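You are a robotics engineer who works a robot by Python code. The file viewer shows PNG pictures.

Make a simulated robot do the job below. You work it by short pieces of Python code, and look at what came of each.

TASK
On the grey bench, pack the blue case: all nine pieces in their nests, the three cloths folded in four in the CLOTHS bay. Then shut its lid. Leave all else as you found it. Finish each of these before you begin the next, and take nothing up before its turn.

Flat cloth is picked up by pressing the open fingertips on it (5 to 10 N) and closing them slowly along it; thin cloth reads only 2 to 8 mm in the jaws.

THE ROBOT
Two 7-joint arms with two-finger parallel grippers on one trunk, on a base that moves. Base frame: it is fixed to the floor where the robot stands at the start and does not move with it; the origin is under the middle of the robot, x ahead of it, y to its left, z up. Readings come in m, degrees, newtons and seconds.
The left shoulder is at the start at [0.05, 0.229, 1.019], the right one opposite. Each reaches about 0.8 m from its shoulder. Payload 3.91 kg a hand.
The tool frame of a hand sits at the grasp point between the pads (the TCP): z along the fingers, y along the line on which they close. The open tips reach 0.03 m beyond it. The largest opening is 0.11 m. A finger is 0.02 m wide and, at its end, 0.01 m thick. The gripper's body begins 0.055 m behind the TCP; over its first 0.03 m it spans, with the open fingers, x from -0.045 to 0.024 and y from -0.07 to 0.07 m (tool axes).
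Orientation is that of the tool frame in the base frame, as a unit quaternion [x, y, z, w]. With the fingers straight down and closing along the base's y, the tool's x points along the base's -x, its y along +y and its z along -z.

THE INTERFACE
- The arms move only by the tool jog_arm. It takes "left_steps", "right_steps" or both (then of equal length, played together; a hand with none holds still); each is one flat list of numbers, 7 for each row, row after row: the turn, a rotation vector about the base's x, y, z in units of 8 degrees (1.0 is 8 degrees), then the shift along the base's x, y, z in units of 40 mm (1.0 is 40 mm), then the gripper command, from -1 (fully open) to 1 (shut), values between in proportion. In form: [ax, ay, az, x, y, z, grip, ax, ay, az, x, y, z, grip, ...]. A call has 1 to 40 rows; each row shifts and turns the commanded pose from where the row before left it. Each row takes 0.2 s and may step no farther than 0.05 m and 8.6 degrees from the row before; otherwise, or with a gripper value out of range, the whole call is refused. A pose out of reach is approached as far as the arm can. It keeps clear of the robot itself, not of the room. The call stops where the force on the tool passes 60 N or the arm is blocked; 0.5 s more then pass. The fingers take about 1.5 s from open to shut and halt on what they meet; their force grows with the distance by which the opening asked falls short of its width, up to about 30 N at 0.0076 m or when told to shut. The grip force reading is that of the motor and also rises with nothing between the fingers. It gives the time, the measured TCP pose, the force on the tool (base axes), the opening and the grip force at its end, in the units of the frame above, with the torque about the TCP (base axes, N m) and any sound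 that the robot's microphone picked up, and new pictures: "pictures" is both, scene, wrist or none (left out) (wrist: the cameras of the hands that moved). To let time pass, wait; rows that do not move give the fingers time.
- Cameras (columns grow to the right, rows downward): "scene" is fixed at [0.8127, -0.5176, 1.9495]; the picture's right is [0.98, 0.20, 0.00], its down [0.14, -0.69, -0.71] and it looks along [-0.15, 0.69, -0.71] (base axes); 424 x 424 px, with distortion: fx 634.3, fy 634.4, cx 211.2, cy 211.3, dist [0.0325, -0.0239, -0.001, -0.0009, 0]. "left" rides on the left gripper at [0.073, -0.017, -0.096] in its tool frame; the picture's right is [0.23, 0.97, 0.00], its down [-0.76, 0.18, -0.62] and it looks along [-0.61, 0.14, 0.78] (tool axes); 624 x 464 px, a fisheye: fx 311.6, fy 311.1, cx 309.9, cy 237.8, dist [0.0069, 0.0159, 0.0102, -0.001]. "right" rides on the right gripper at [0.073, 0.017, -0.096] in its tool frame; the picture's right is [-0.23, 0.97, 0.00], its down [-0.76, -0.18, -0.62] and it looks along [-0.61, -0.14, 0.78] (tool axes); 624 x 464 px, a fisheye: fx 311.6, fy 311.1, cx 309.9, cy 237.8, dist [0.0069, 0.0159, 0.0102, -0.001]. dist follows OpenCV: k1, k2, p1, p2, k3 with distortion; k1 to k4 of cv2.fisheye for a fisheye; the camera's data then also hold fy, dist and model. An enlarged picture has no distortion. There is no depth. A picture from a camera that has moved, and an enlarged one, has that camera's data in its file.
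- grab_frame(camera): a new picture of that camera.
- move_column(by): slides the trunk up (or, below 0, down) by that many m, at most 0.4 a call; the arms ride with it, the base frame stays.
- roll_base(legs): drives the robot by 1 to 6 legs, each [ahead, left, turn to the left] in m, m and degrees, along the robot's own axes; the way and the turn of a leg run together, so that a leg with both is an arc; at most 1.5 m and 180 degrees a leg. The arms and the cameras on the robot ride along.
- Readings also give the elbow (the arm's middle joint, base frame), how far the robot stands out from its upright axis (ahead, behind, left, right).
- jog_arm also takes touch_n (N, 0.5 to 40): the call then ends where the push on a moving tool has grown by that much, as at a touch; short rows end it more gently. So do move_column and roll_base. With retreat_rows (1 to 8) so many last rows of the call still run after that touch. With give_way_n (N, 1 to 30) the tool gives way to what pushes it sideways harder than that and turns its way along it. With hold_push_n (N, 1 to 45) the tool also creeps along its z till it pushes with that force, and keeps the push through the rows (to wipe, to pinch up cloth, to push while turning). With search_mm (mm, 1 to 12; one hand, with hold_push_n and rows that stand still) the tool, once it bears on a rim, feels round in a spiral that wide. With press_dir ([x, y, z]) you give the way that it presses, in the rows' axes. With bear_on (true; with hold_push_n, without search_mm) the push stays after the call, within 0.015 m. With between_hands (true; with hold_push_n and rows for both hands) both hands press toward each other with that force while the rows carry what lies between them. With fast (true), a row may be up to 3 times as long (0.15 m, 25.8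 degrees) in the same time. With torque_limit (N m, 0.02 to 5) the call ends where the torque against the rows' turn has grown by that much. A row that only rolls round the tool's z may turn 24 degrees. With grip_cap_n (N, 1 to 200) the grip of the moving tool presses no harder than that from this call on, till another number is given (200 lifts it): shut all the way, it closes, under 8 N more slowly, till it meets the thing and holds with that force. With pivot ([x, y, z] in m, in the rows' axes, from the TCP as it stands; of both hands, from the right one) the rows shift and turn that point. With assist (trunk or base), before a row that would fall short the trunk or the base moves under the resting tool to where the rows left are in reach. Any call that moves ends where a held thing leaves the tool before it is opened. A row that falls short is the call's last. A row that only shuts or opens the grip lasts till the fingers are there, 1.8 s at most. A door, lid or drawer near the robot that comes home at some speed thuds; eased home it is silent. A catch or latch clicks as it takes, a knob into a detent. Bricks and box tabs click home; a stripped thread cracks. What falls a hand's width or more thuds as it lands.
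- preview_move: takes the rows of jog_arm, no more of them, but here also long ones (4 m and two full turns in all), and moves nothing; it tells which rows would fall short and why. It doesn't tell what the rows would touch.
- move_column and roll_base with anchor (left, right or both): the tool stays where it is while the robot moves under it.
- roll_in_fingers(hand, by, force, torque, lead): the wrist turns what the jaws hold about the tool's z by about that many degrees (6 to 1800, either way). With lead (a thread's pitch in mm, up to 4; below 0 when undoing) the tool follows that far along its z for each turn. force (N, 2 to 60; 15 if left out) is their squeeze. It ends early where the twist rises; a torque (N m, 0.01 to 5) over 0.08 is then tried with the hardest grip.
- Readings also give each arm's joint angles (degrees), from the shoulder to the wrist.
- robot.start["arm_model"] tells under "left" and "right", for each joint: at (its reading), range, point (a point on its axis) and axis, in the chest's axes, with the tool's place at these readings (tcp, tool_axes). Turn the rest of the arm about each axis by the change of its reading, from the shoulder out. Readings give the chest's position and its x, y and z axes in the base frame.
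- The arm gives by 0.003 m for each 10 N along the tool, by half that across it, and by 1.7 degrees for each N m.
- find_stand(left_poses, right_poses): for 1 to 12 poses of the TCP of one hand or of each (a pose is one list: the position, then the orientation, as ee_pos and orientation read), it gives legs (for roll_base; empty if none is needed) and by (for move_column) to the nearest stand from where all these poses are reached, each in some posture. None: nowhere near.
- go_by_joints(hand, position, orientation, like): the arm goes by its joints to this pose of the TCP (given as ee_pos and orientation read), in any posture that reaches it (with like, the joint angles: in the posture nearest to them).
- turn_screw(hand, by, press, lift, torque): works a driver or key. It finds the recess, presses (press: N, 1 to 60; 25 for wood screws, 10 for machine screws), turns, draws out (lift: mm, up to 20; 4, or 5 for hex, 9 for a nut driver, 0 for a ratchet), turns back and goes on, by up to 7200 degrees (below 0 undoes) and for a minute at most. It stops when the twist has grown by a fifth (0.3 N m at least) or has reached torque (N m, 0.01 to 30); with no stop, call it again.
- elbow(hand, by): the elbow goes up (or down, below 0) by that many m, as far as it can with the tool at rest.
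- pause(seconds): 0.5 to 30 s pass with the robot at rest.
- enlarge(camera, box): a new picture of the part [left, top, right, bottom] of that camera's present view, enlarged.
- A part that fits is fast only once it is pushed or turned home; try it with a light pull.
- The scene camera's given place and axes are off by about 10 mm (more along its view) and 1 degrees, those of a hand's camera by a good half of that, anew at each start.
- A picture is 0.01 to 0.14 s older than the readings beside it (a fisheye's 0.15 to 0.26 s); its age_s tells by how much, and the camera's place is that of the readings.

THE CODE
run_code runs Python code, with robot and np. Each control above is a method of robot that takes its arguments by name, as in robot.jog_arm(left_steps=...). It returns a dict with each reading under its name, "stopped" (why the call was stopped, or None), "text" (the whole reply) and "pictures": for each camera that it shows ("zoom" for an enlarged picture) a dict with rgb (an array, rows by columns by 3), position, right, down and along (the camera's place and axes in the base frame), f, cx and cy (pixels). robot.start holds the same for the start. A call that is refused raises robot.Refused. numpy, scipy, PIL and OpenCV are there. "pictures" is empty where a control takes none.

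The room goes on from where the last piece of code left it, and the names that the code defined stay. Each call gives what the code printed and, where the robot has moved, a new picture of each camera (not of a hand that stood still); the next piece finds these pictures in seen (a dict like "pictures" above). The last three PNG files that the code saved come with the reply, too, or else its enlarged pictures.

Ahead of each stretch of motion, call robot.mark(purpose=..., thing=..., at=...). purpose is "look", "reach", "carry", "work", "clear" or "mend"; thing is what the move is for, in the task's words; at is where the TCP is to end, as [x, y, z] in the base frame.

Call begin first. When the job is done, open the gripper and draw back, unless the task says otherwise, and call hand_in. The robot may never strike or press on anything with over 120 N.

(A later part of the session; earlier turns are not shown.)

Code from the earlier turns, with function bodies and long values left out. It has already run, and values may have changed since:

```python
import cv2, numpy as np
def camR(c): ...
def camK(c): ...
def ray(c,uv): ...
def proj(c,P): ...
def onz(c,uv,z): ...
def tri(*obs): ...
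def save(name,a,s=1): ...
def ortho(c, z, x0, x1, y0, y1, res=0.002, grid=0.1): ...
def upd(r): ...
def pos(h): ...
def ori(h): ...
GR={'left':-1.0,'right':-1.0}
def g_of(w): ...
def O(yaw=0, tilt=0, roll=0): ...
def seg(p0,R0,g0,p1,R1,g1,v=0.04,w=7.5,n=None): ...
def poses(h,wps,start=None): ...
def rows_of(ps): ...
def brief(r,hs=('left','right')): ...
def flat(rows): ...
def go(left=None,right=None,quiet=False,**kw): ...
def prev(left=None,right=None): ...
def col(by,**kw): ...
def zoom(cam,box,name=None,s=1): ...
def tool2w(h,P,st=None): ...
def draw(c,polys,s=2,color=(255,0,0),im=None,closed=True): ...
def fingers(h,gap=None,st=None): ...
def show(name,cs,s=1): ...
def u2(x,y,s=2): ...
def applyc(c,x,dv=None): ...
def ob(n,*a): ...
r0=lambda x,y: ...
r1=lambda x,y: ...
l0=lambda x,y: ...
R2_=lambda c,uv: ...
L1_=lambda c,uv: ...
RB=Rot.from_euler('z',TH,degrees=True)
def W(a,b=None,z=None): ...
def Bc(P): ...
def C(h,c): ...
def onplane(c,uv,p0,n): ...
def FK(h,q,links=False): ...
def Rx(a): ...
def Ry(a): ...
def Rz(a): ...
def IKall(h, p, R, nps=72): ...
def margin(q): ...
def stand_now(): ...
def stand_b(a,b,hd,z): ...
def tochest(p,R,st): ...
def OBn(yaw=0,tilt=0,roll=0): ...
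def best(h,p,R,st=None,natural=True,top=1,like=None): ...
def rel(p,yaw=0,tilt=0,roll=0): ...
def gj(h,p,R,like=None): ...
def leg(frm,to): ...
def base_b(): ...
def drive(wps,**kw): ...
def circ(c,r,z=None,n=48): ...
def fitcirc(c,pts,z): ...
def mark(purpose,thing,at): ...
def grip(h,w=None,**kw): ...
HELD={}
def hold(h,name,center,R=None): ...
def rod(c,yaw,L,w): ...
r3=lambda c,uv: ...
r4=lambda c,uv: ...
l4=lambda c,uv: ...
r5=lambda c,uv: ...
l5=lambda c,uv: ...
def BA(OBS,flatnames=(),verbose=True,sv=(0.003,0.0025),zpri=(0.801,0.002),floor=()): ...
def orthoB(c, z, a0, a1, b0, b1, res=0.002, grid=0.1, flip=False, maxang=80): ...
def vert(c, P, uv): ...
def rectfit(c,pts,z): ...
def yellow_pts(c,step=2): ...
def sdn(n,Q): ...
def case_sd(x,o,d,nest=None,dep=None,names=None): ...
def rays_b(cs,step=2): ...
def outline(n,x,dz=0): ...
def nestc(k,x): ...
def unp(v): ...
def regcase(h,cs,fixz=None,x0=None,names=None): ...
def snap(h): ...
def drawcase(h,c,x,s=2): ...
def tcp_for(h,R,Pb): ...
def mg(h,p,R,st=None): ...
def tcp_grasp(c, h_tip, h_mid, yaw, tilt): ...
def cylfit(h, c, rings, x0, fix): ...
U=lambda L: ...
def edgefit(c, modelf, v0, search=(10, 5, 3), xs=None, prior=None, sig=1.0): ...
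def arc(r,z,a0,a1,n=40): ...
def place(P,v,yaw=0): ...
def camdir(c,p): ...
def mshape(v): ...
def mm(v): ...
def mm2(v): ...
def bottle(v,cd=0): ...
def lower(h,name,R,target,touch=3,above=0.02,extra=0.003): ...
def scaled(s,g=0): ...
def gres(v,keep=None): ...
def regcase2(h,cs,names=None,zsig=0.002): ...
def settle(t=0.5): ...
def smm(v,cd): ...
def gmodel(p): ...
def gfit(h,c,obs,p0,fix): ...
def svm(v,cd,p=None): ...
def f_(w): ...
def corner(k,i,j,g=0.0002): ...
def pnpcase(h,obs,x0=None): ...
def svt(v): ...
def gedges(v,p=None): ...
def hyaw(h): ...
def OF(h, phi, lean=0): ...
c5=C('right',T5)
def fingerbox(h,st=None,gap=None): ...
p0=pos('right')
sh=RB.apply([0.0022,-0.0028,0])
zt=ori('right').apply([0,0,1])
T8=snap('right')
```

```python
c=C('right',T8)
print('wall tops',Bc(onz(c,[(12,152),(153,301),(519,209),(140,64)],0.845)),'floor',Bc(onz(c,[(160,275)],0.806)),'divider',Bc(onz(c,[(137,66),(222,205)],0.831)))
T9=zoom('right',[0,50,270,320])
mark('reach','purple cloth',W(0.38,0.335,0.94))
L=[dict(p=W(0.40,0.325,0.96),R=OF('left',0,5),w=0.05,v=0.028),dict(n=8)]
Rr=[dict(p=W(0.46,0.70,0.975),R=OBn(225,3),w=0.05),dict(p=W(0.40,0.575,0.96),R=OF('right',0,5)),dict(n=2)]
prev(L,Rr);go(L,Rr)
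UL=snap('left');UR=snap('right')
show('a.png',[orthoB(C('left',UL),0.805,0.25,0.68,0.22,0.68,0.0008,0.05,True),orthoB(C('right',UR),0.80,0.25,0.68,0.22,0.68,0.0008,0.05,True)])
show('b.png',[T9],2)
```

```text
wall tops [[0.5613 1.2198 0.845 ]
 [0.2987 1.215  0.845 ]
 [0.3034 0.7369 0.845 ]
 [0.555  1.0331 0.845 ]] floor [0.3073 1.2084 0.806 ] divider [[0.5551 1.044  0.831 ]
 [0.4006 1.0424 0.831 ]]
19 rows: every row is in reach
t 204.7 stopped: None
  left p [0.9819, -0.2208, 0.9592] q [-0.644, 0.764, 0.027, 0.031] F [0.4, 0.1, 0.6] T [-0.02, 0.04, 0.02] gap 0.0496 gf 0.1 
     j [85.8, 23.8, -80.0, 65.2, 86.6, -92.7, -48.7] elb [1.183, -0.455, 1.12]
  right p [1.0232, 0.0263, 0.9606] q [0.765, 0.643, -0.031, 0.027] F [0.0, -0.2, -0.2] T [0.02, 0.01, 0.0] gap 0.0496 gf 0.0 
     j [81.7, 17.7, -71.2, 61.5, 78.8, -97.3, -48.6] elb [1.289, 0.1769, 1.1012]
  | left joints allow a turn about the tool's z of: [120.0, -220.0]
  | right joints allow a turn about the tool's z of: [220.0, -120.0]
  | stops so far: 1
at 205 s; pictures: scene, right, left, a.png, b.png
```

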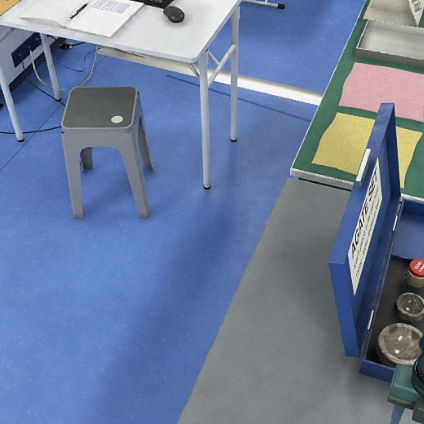

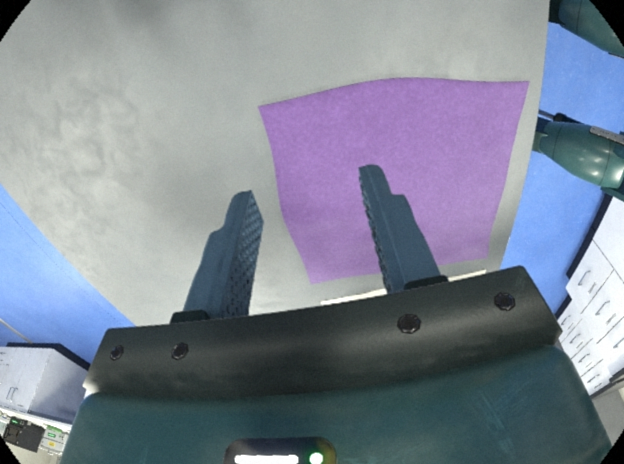

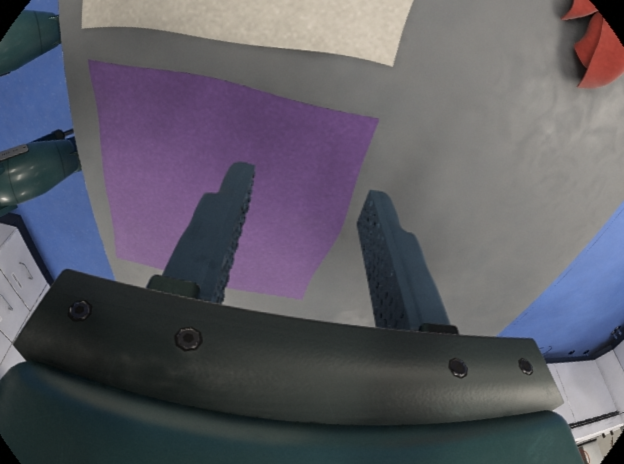

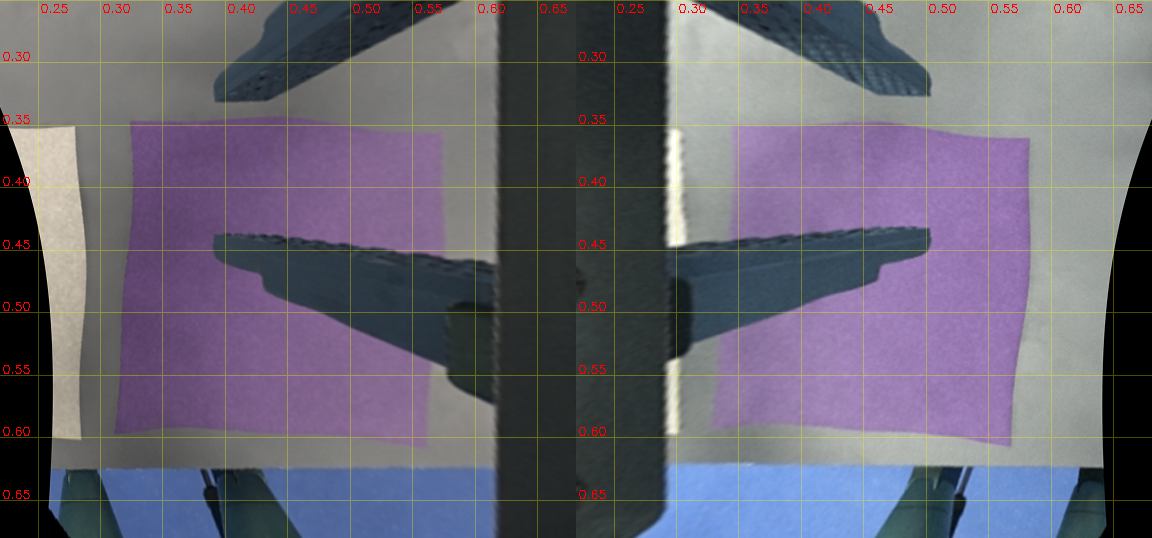

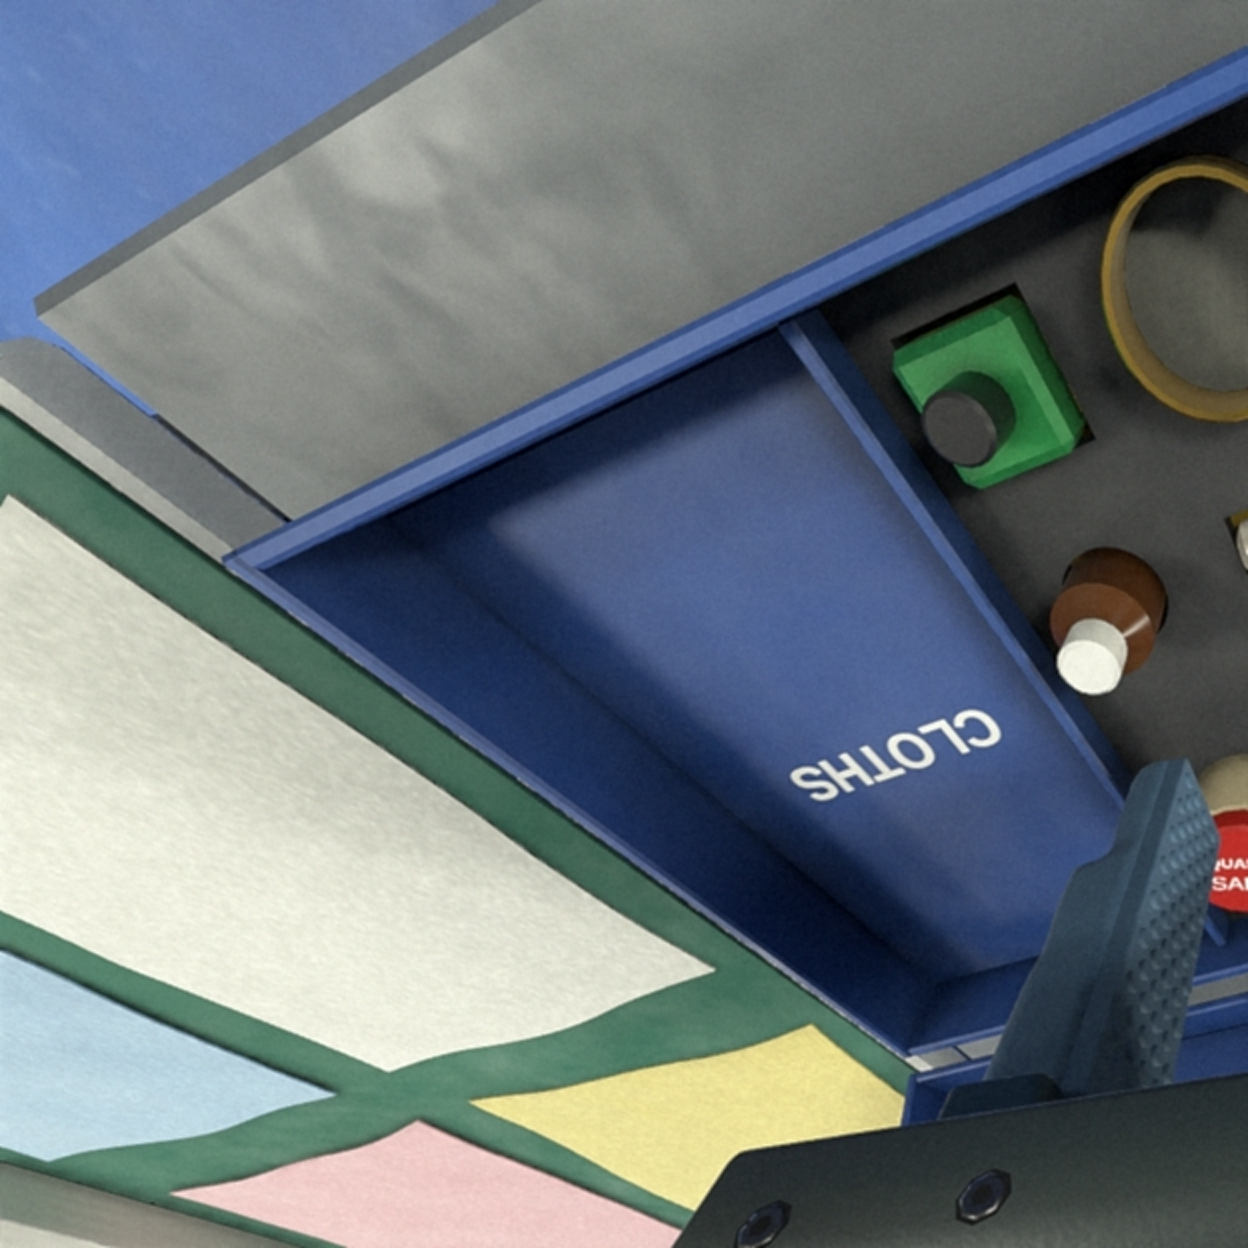

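```python
ZBH={'left':0.8035,'right':0.798}
def cmask(im,color):
    f=im.astype(np.float32);R_,G_,B_=f[...,0],f[...,1],f[...,2]
    if color=='purple': m=(R_>1.15*G_)&(B_>1.2*G_)&(R_>35)
    if color=='red': m=(R_>1.25*G_)&(R_>1.25*B_)&(R_>40)
    if color=='white': m=(R_>165)&(G_>160)&(R_>B_+4)
    return m.astype(np.uint8)
def view(hs=('left','right'),box=(0.25,0.68,0.22,0.68),res=0.0008,dz=0.002,name='a.png',grid=0.05):
    cs={h:snap(h) for h in hs}
    show(name,[orthoB(C(h,cs[h]),ZBH[h]+dz,*box,res,grid,True) for h in hs]);return cs
cl=Bc(onz(C('left',UL),[(379.5,118.5),(88.5,60),(303,298),(118,258)],0.8055));cr_=Bc(onz(C('right',UR),[(258.5,106),(529,81),(312,284),(487,260)],0.80))
print(cl,cr_,sep='\n')
pL=np.array([cl[0,0]+0.026,cl[0,1]+0.013,ZBH['left']+0.034]);pR=np.array([cr_[0,0]+0.026,cr_[0,1]-0.013,ZBH['right']+0.035])
mark('reach','purple cloth',W(pL))
L=[dict(p=W(pL)+[0,0,0.03],R=OF('left',0),w=0.04,n=3),dict(p=W(pL),n=2),dict(n=1)]
Rr=[dict(p=W(pR)+[0,0,0.03],R=OF('right',0),w=0.04,n=3),dict(p=W(pR),n=2),dict(n=1)]
go(L,Rr,grip_cap_n=200)
V1=zoom('left',[215,100,405,290]);V2=zoom('right',[215,100,405,290]);show('a.png',[V1,V2])
```

```text
[[0.3462 0.3234 0.8055]
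 [0.5955 0.3119 0.8055]
 [0.3552 0.5694 0.8055]
 [0.6048 0.5606 0.8055]]
[[0.361  0.5822 0.8   ]
 [0.6071 0.5671 0.8   ]
 [0.3516 0.344  0.8   ]
 [0.5944 0.322  0.8   ]]
t 206.2 stopped: None
  left p [0.9568, -0.2031, 0.8376] q [-0.645, 0.764, 0.001, 0.001] F [0.6, 0.3, 0.8] T [-0.05, 0.08, 0.01] gap 0.0395 gf 0.1 
     j [77.3, 12.3, -86.3, 45.3, 80.7, -81.9, -56.2] elb [1.185, -0.394, 1.0731]
  right p [1.0114, 0.0226, 0.8331] q [0.765, 0.644, -0.002, -0.001] F [0.2, -0.3, 0.0] T [0.04, 0.02, 0.0] gap 0.0395 gf 0.0 
     j [72.3, 11.0, -76.3, 49.5, 70.2, -86.0, -53.4] elb [1.287, 0.141, 1.049]
  | left joints allow a turn about the tool's z of: [110.0, -230.0]
  | right joints allow a turn about the tool's z of: [230.0, -120.0]
  | stops so far: 1
at 206 s; pictures: scene, right, left, a.png
```

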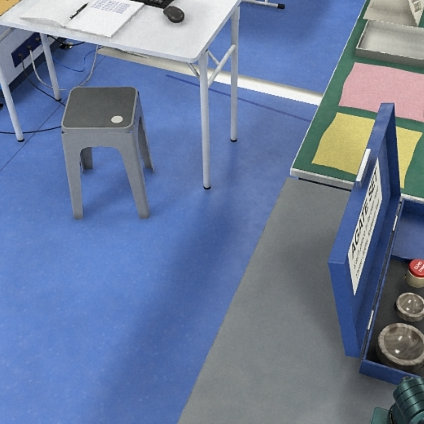

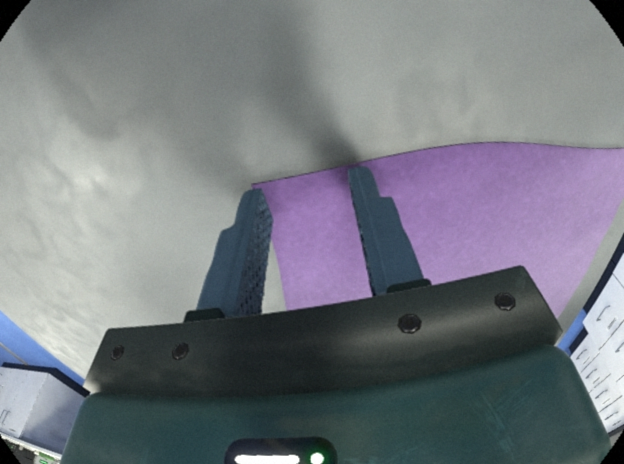

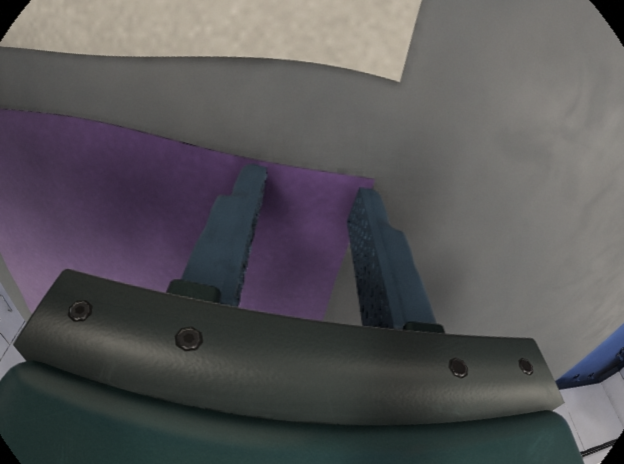

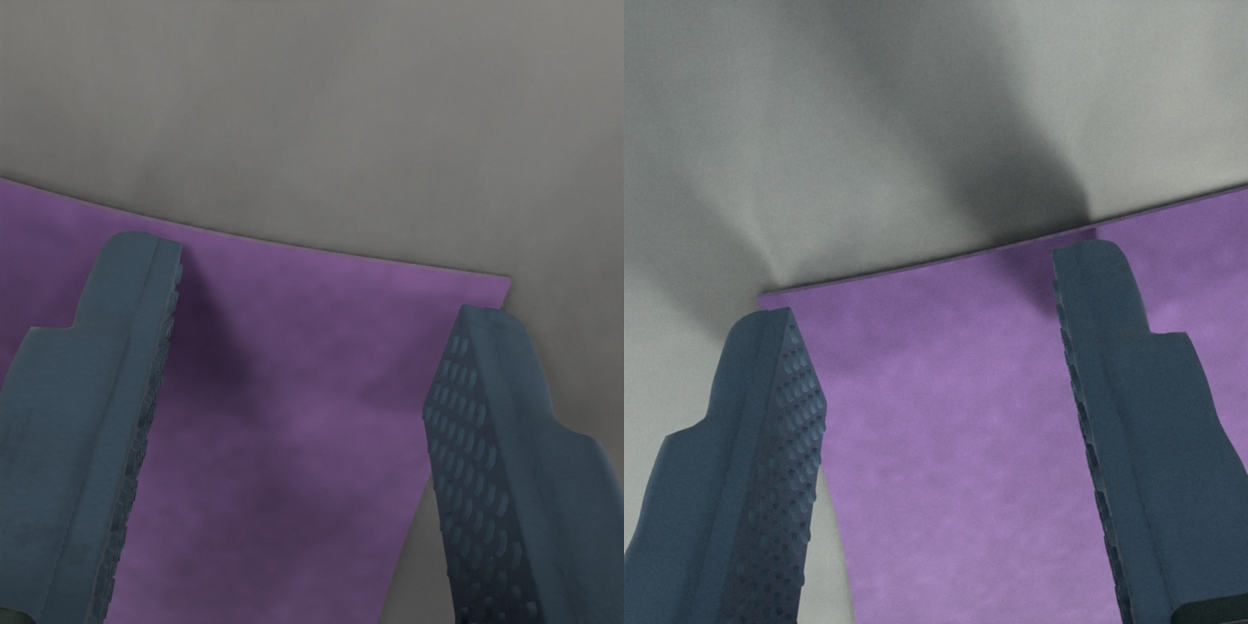

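```python
def pinch(hs,w0,push=7,npre=4,step=0.005,shift=None,quiet=False):
    ws=[w0]*npre+list(np.arange(w0-step,0.009,-step))+[0,0,0]
    a={}
    for h in hs:
        rows=[];wp=w0
        for w in ws:
            d=np.zeros(3) if shift is None else np.array(shift[h])*(wp-max(w,0.004))/max(w0-0.004,1e-6)/0.04
            wp=max(w,0.004); rows.append([0,0,0,*d,g_of(w)])
        a[h+'_steps']=flat(rows);GR[h]=1.0
    r=upd(robot.jog_arm(**a,hold_push_n=push));brief(r,hs);return r
mark('work','purple cloth',pos('left'))
r=pinch(('left','right'),0.04)
V1=zoom('left',[215,100,405,290]);V2=zoom('right',[215,100,405,290]);show('a.png',[V1,V2])
```

```text
t 215.0 stopped: None
  left p [0.9567, -0.2034, 0.8361] q [-0.645, 0.764, 0.003, 0.002] F [-0.6, 0.4, 5.9] T [-0.04, 0.02, 0.01] gap 0.0027 gf 12.0 
     j [77.0, 12.1, -85.9, 44.6, 80.4, -81.7, -56.7] elb [1.186, -0.3929, 1.071]
  right p [1.0111, 0.0214, 0.8266] q [0.765, 0.644, -0.003, 0.0] F [1.9, -0.4, 7.9] T [0.01, -0.02, 0.01] gap 0.0027 gf 8.7 
     j [71.6, 10.3, -75.9, 48.2, 69.7, -85.4, -54.0] elb [1.287, 0.137, 1.046]
  | left joints allow a turn about the tool's z of: [110.0, -230.0]
  | right joints allow a turn about the tool's z of: [230.0, -120.0]
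  | stops so far: 1
at 215 s; pictures: scene, right, left, a.png
```

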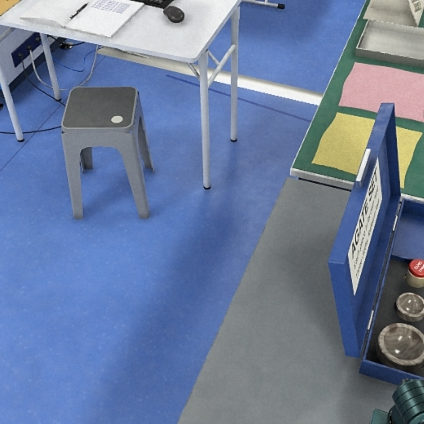

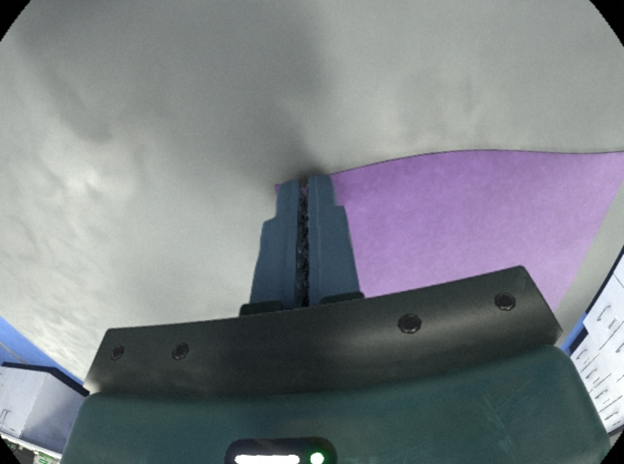

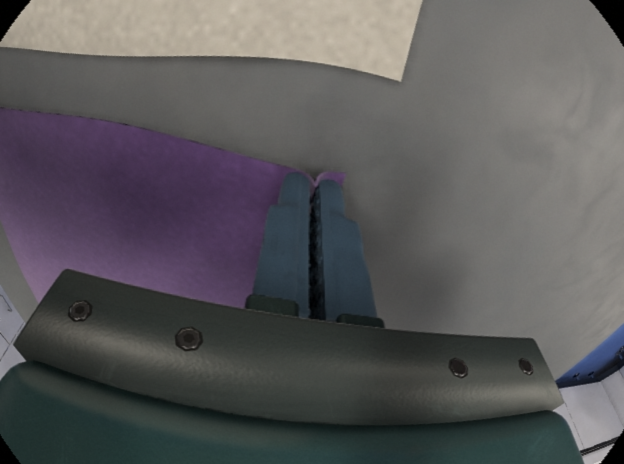

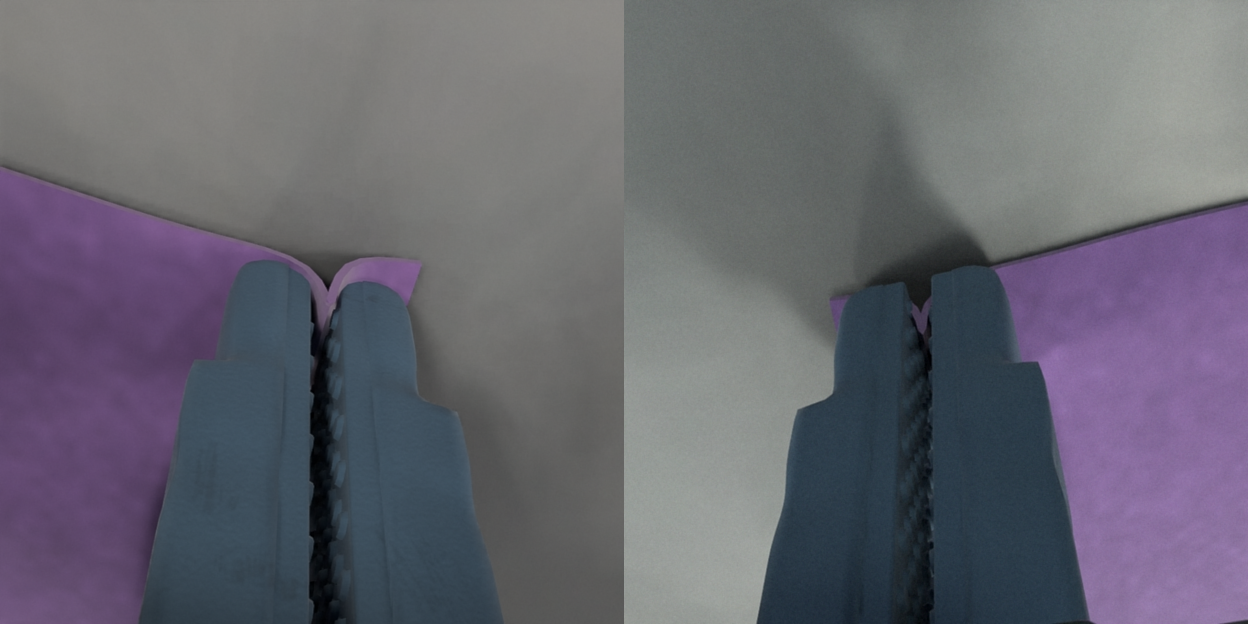

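```python
def tip(h): return Bc(pos(h)+0.03*ori(h).apply([0,0,1]))
def attip(P,R,**kw): return dict(p=W(np.array(P,float))-0.03*R.apply([0,0,1]),R=R,**kw)
t0={h:tip(h) for h in('left','right')};print(t0)
ZBH={'left':0.804,'right':0.795}
def arcw(h,pts,db=0): return [attip(t0[h]+[da,db*f,dz],OF(h,ph),n=n) for da,dz,ph,f,n in pts]
pts=[(0.012,0.028,3,0.05,2),(0.04,0.058,12,0.25,2),(0.08,0.074,24,0.5,3)]
mark('work','purple cloth',W(t0['left']+[0.16,-0.01,0.04]))
go(arcw('left',pts,-0.010)+[dict(n=2)],arcw('right',pts,-0.014)+[dict(n=2)])
cs=view()
```

```text
{'left': array([0.3723, 0.3375, 0.8061]), 'right': array([0.3875, 0.5679, 0.7966])}
t 217.1 stopped: None
  left p [1.0465, -0.224, 0.9034] q [-0.63, 0.749, 0.157, -0.131] F [0.4, 0.2, 0.6] T [-0.04, -0.02, 0.02] gap 0.0027 gf 11.7 
     j [80.6, 37.2, -89.3, 104.0, 59.3, -78.4, -19.7] elb [1.2069, -0.5241, 1.0958]
  right p [1.1013, -0.0005, 0.8945] q [0.749, 0.63, -0.132, -0.157] F [0.1, -0.1, 0.1] T [0.0, -0.01, 0.01] gap 0.0027 gf 8.3 
     j [69.2, 31.2, -77.6, 104.6, 50.9, -87.3, -20.4] elb [1.341, 0.2368, 1.0449]
  | left joints allow a turn about the tool's z of: [160.0, -260.0]
  | right joints allow a turn about the tool's z of: [250.0, -170.0]
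  | stops so far: 1
at 218 s; pictures: scene, right, left, a.png
```

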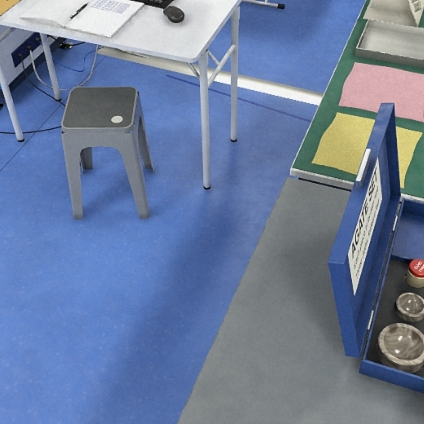

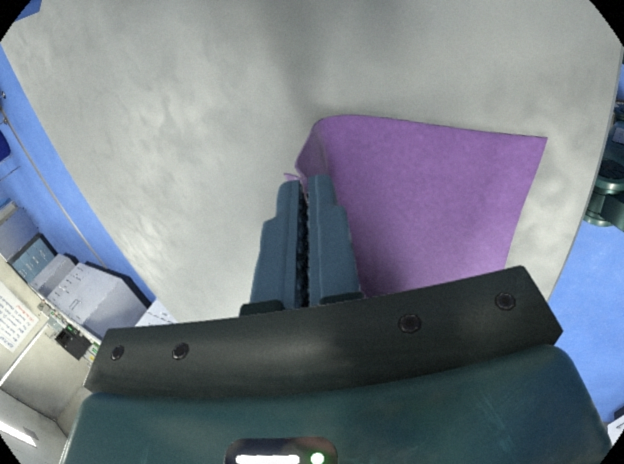

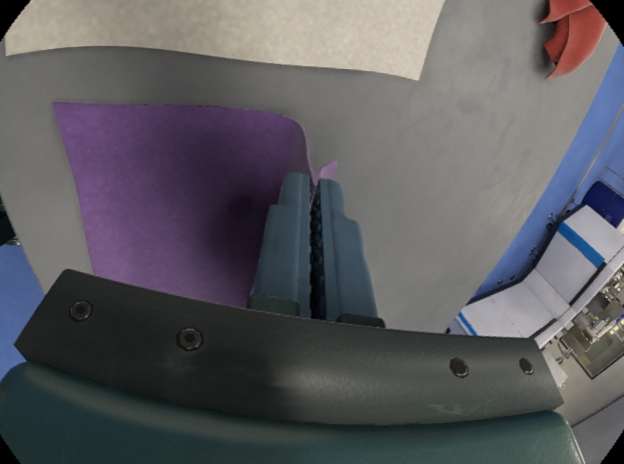

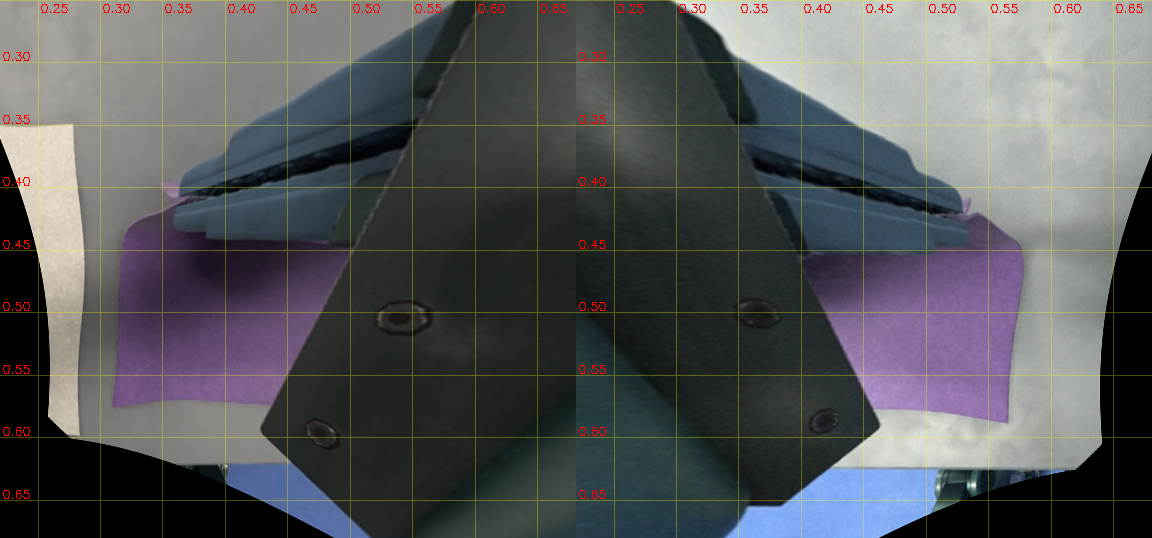

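```python
def endw(h,pts): return [attip([a,b,ZBH[h]+dz],OF(h,ph),n=n) for a,b,dz,ph,n in pts]
L=endw('left',[(0.495,0.328,0.058,36,2),(0.52,0.325,0.035,43,2),(0.532,0.324,0.02,45,2)])+[dict(n=1)]
Rr=endw('right',[(0.509,0.556,0.058,36,2),(0.533,0.553,0.035,43,2),(0.545,0.552,0.02,45,2)])+[dict(n=1)]
prev(L,Rr);go(L,Rr)
V1=zoom('left',[150,60,450,330]);V2=zoom('right',[170,60,470,330]);show('a.png',[V1,V2])
```

```text
7 rows: every row is in reach
t 219.3 stopped: None
  left p [1.1334, -0.2473, 0.8443] q [-0.596, 0.706, 0.29, -0.249] F [0.2, 0.3, 0.6] T [-0.04, -0.1, 0.03] gap 0.0027 gf 11.2 
     j [66.7, 44.1, -101.0, 127.7, 14.3, -82.1, 6.2] elb [1.2409, -0.561, 1.0421]
  right p [1.1838, -0.0249, 0.8356] q [0.706, 0.595, -0.246, -0.295] F [0.2, -0.2, 0.0] T [0.0, 0.0, 0.0] gap 0.0027 gf 8.6 
     j [57.2, 34.4, -93.4, 124.4, 10.0, -89.3, 2.3] elb [1.3779, 0.2451, 0.9931]
  | left joints allow a turn about the tool's z of: [220.0, -240.0]
  | right joints allow a turn about the tool's z of: [210.0, -230.0]
  | stops so far: 1
at 219 s; pictures: scene, right, left, a.png
```

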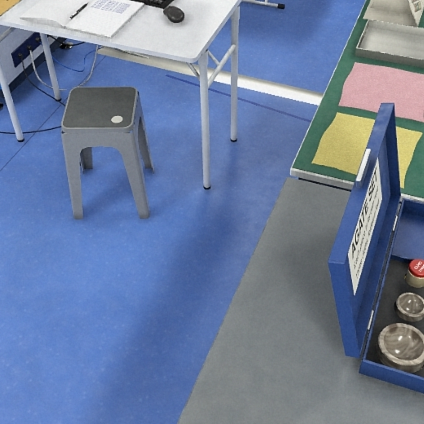

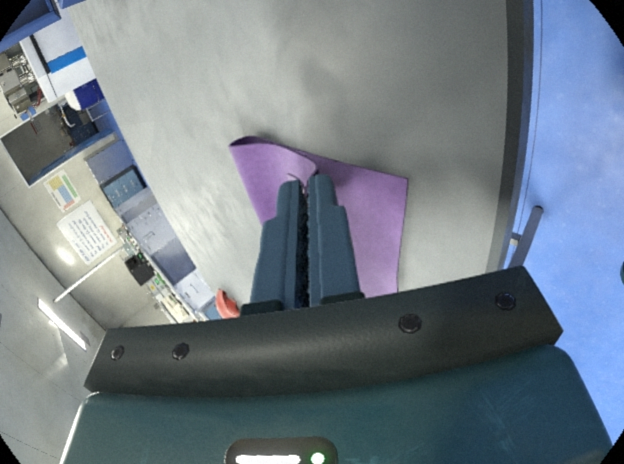

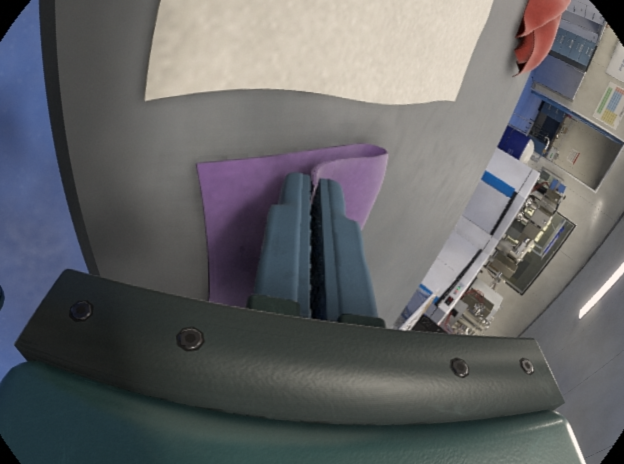

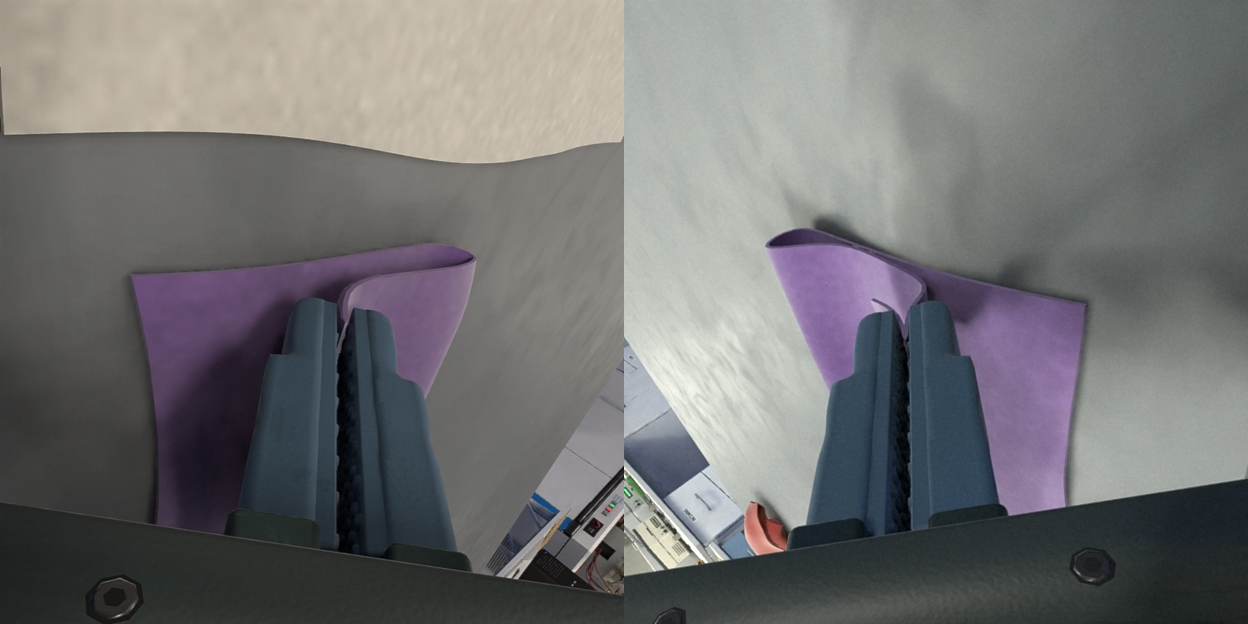

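```python
def release(h,w=0.02,back=0.045,up=None):
    R=ori(h);z=R.apply([0,0,1]);y=R.apply([0,1,0]);y=y if y[2]>0 else -y
    return [dict(d=y*(w/2-0.002)*(1 if y[2]>0.2 else 0),w=w,n=2),dict(n=1),dict(d=-z*back,n=3)]
mark('clear','purple cloth',W(0.53,0.32,0.95))
L=release('left')+[dict(p=W(0.53,0.31,0.95),R=OF('left',10,5),w=0.04),dict(n=2)]
Rr=release('right')+[dict(p=W(0.54,0.58,0.945),R=OF('right',10,5),w=0.04),dict(n=2)]
go(L,Rr)
cs=view()
```

```text
t 222.2 stopped: None
  left p [1.1061, -0.2568, 0.9505] q [-0.642, 0.76, 0.097, -0.024] F [0.2, 0.4, 0.3] T [-0.06, 0.0, 0.02] gap 0.0397 gf 0.0 
     j [83.5, 45.7, -82.6, 112.4, 79.4, -85.5, -23.1] elb [1.2261, -0.565, 1.1161]
  right p [1.1634, 0.0073, 0.9451] q [0.764, 0.638, -0.089, -0.037] F [0.4, -0.2, 0.1] T [0.02, 0.05, -0.01] gap 0.0397 gf 0.1 
     j [71.2, 37.2, -69.0, 112.3, 71.7, -95.9, -20.4] elb [1.3581, 0.263, 1.0621]
  | left joints allow a turn about the tool's z of: [150.0, -200.0]
  | right joints allow a turn about the tool's z of: [200.0, -150.0]
  | stops so far: 1
at 222 s; pictures: scene, right, left, a.png
```

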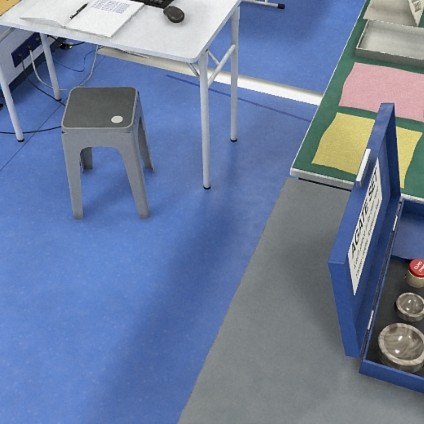

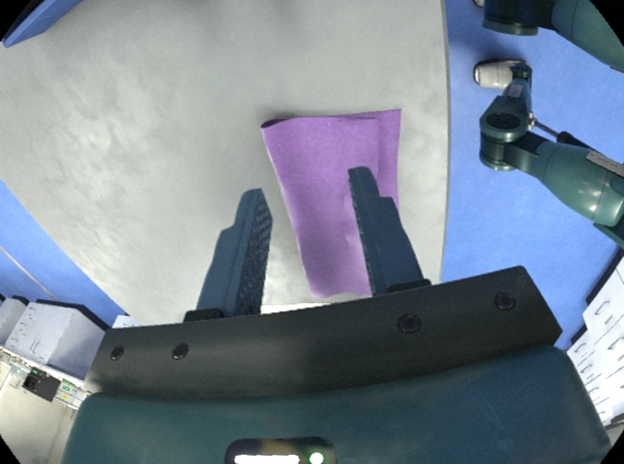

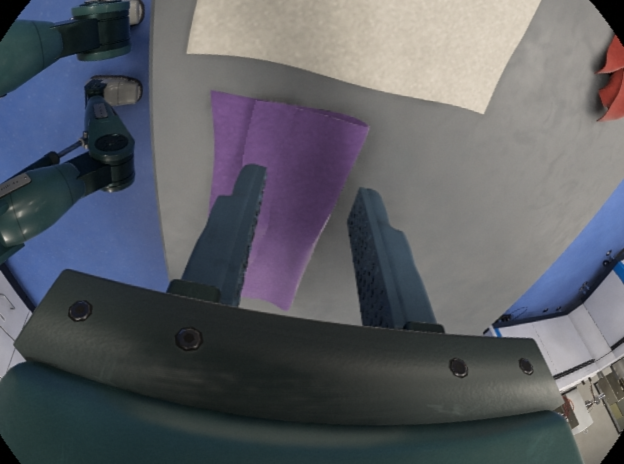

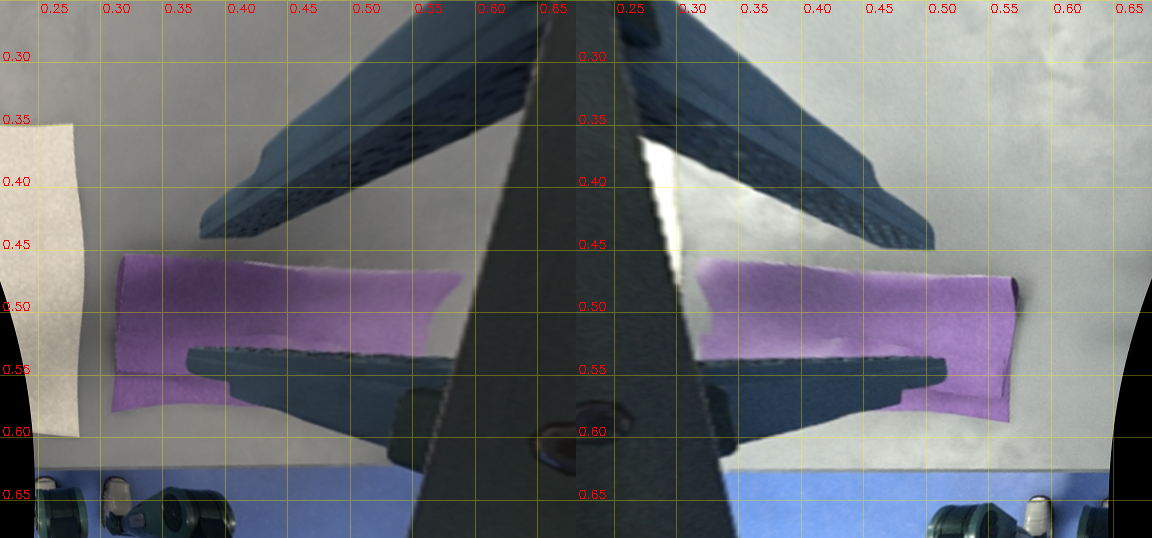

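```python
V1=zoom('left',[195,70,380,230],'a.png',2);V2=zoom('right',[250,95,420,300],'b.png',2)
```

```text
at 222 s; pictures: a.png, b.png
```

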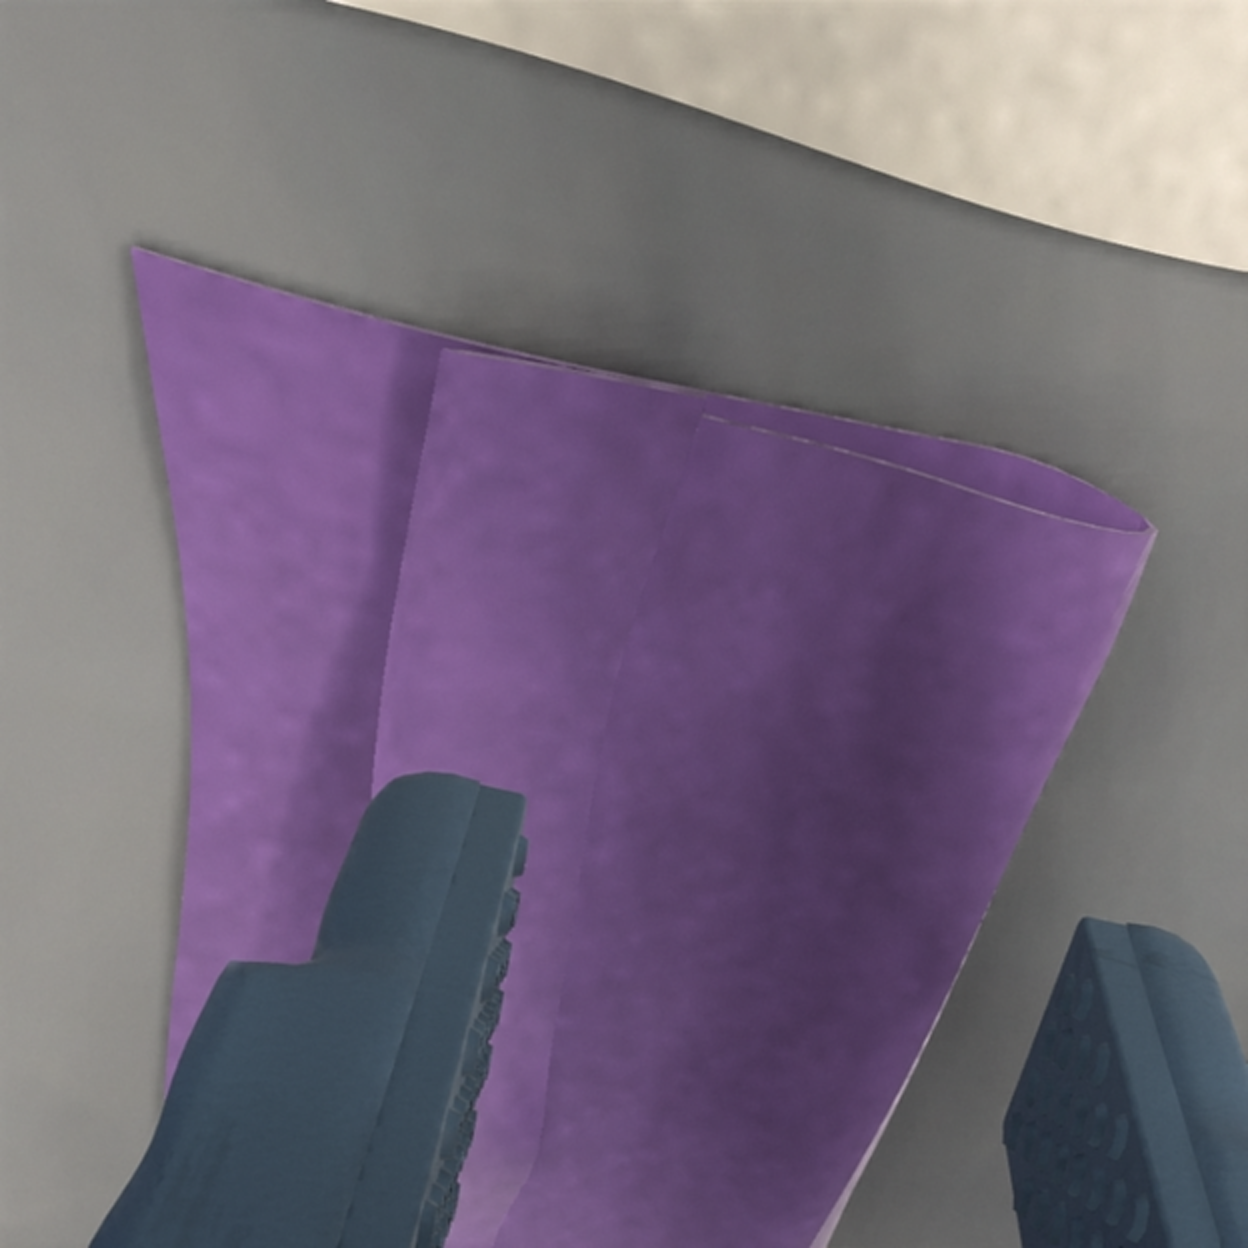

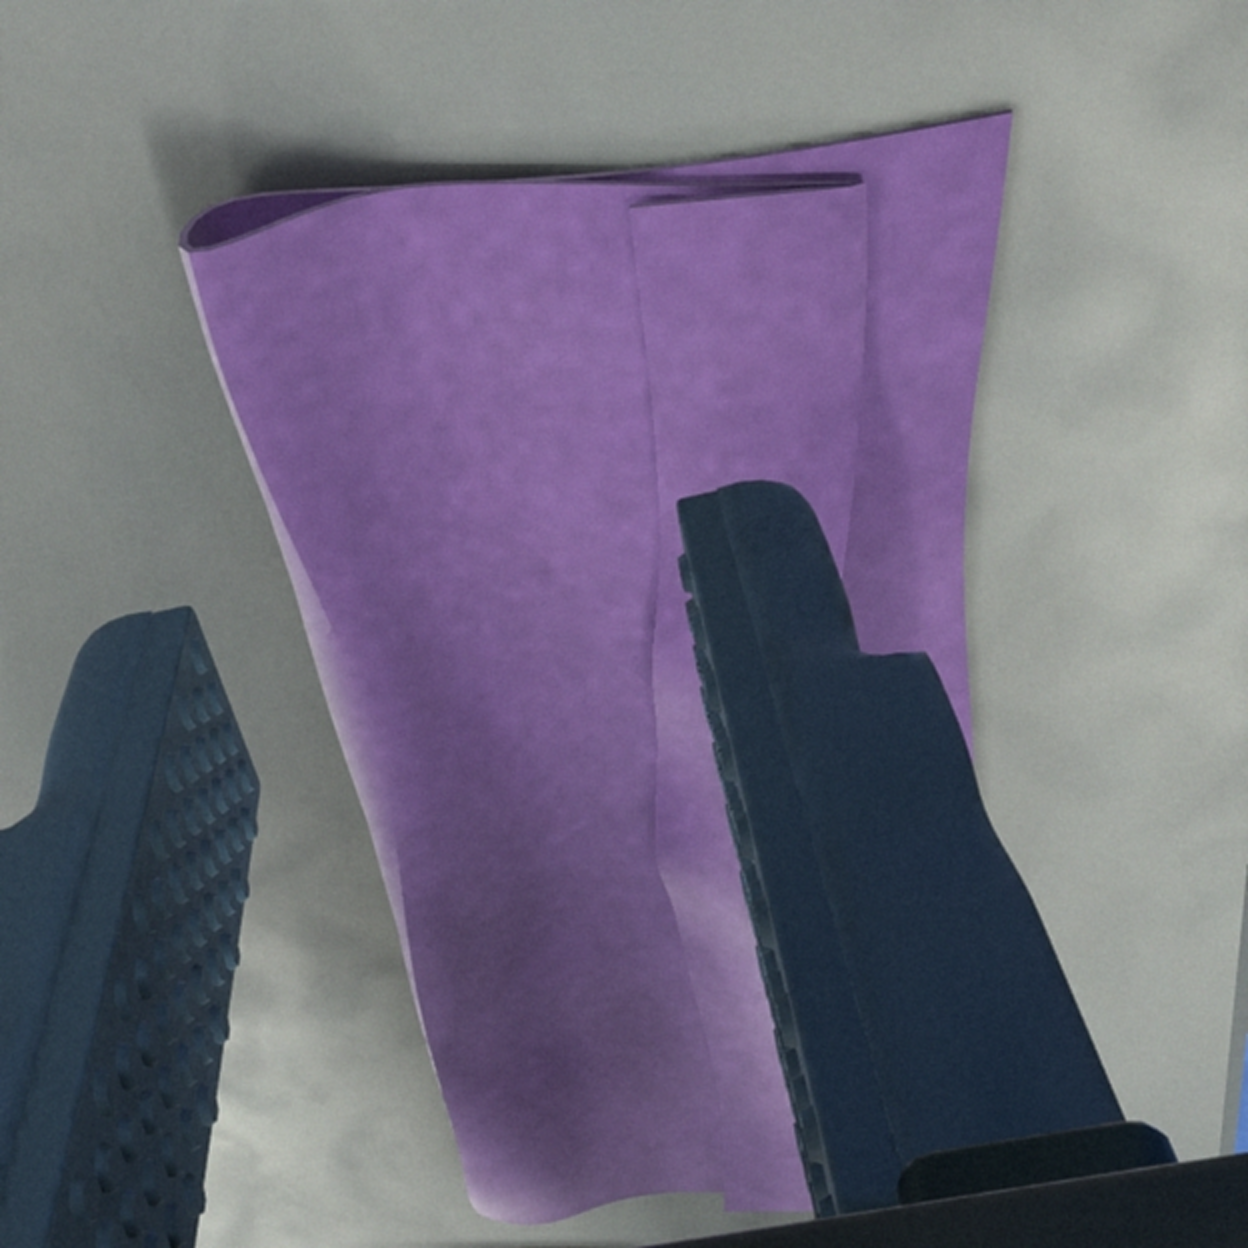

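```python
v1,v2=C('left',V1),C('right',V2)
zl,zr=ZBH['left'],ZBH['right']
print('L corner',Bc(onz(v1,u2(131,247),zl+0.0015)),'hemfold',Bc(onz(v1,u2(443,349),zl+0.005)),'hem edge',Bc(onz(v1,u2(701,413),zl+0.006)),'apex',Bc(onz(v1,u2(1158,529),zl+0.009)))
print('R corner',Bc(onz(v2,u2(1012,111),zr+0.0015)),'hemfold',Bc(onz(v2,u2(862,178),zr+0.005)),'hem edge',Bc(onz(v2,u2(631,208),zr+0.006)),'apex',Bc(onz(v2,u2(179,246),zr+0.009)))
V3=zoom('right',[330,105,410,150]);V4=zoom('right',[255,105,315,145]);show('a.png',[V3,V4])
V5=zoom('right',[325,180,375,300]);V6=zoom('left',[240,285,300,315]);show('b.png',[V5,V6])
```

```text
L corner [0.5794 0.3092 0.8055] hemfold [0.5456 0.3124 0.809 ] hem edge [0.5153 0.3137 0.81  ] apex [0.4554 0.3163 0.813 ]
R corner [0.5882 0.5653 0.7965] hemfold [0.5689 0.5616 0.8   ] hem edge [0.5383 0.5635 0.801 ] apex [0.4749 0.5709 0.804 ]
at 222 s; pictures: a.png, b.png
```

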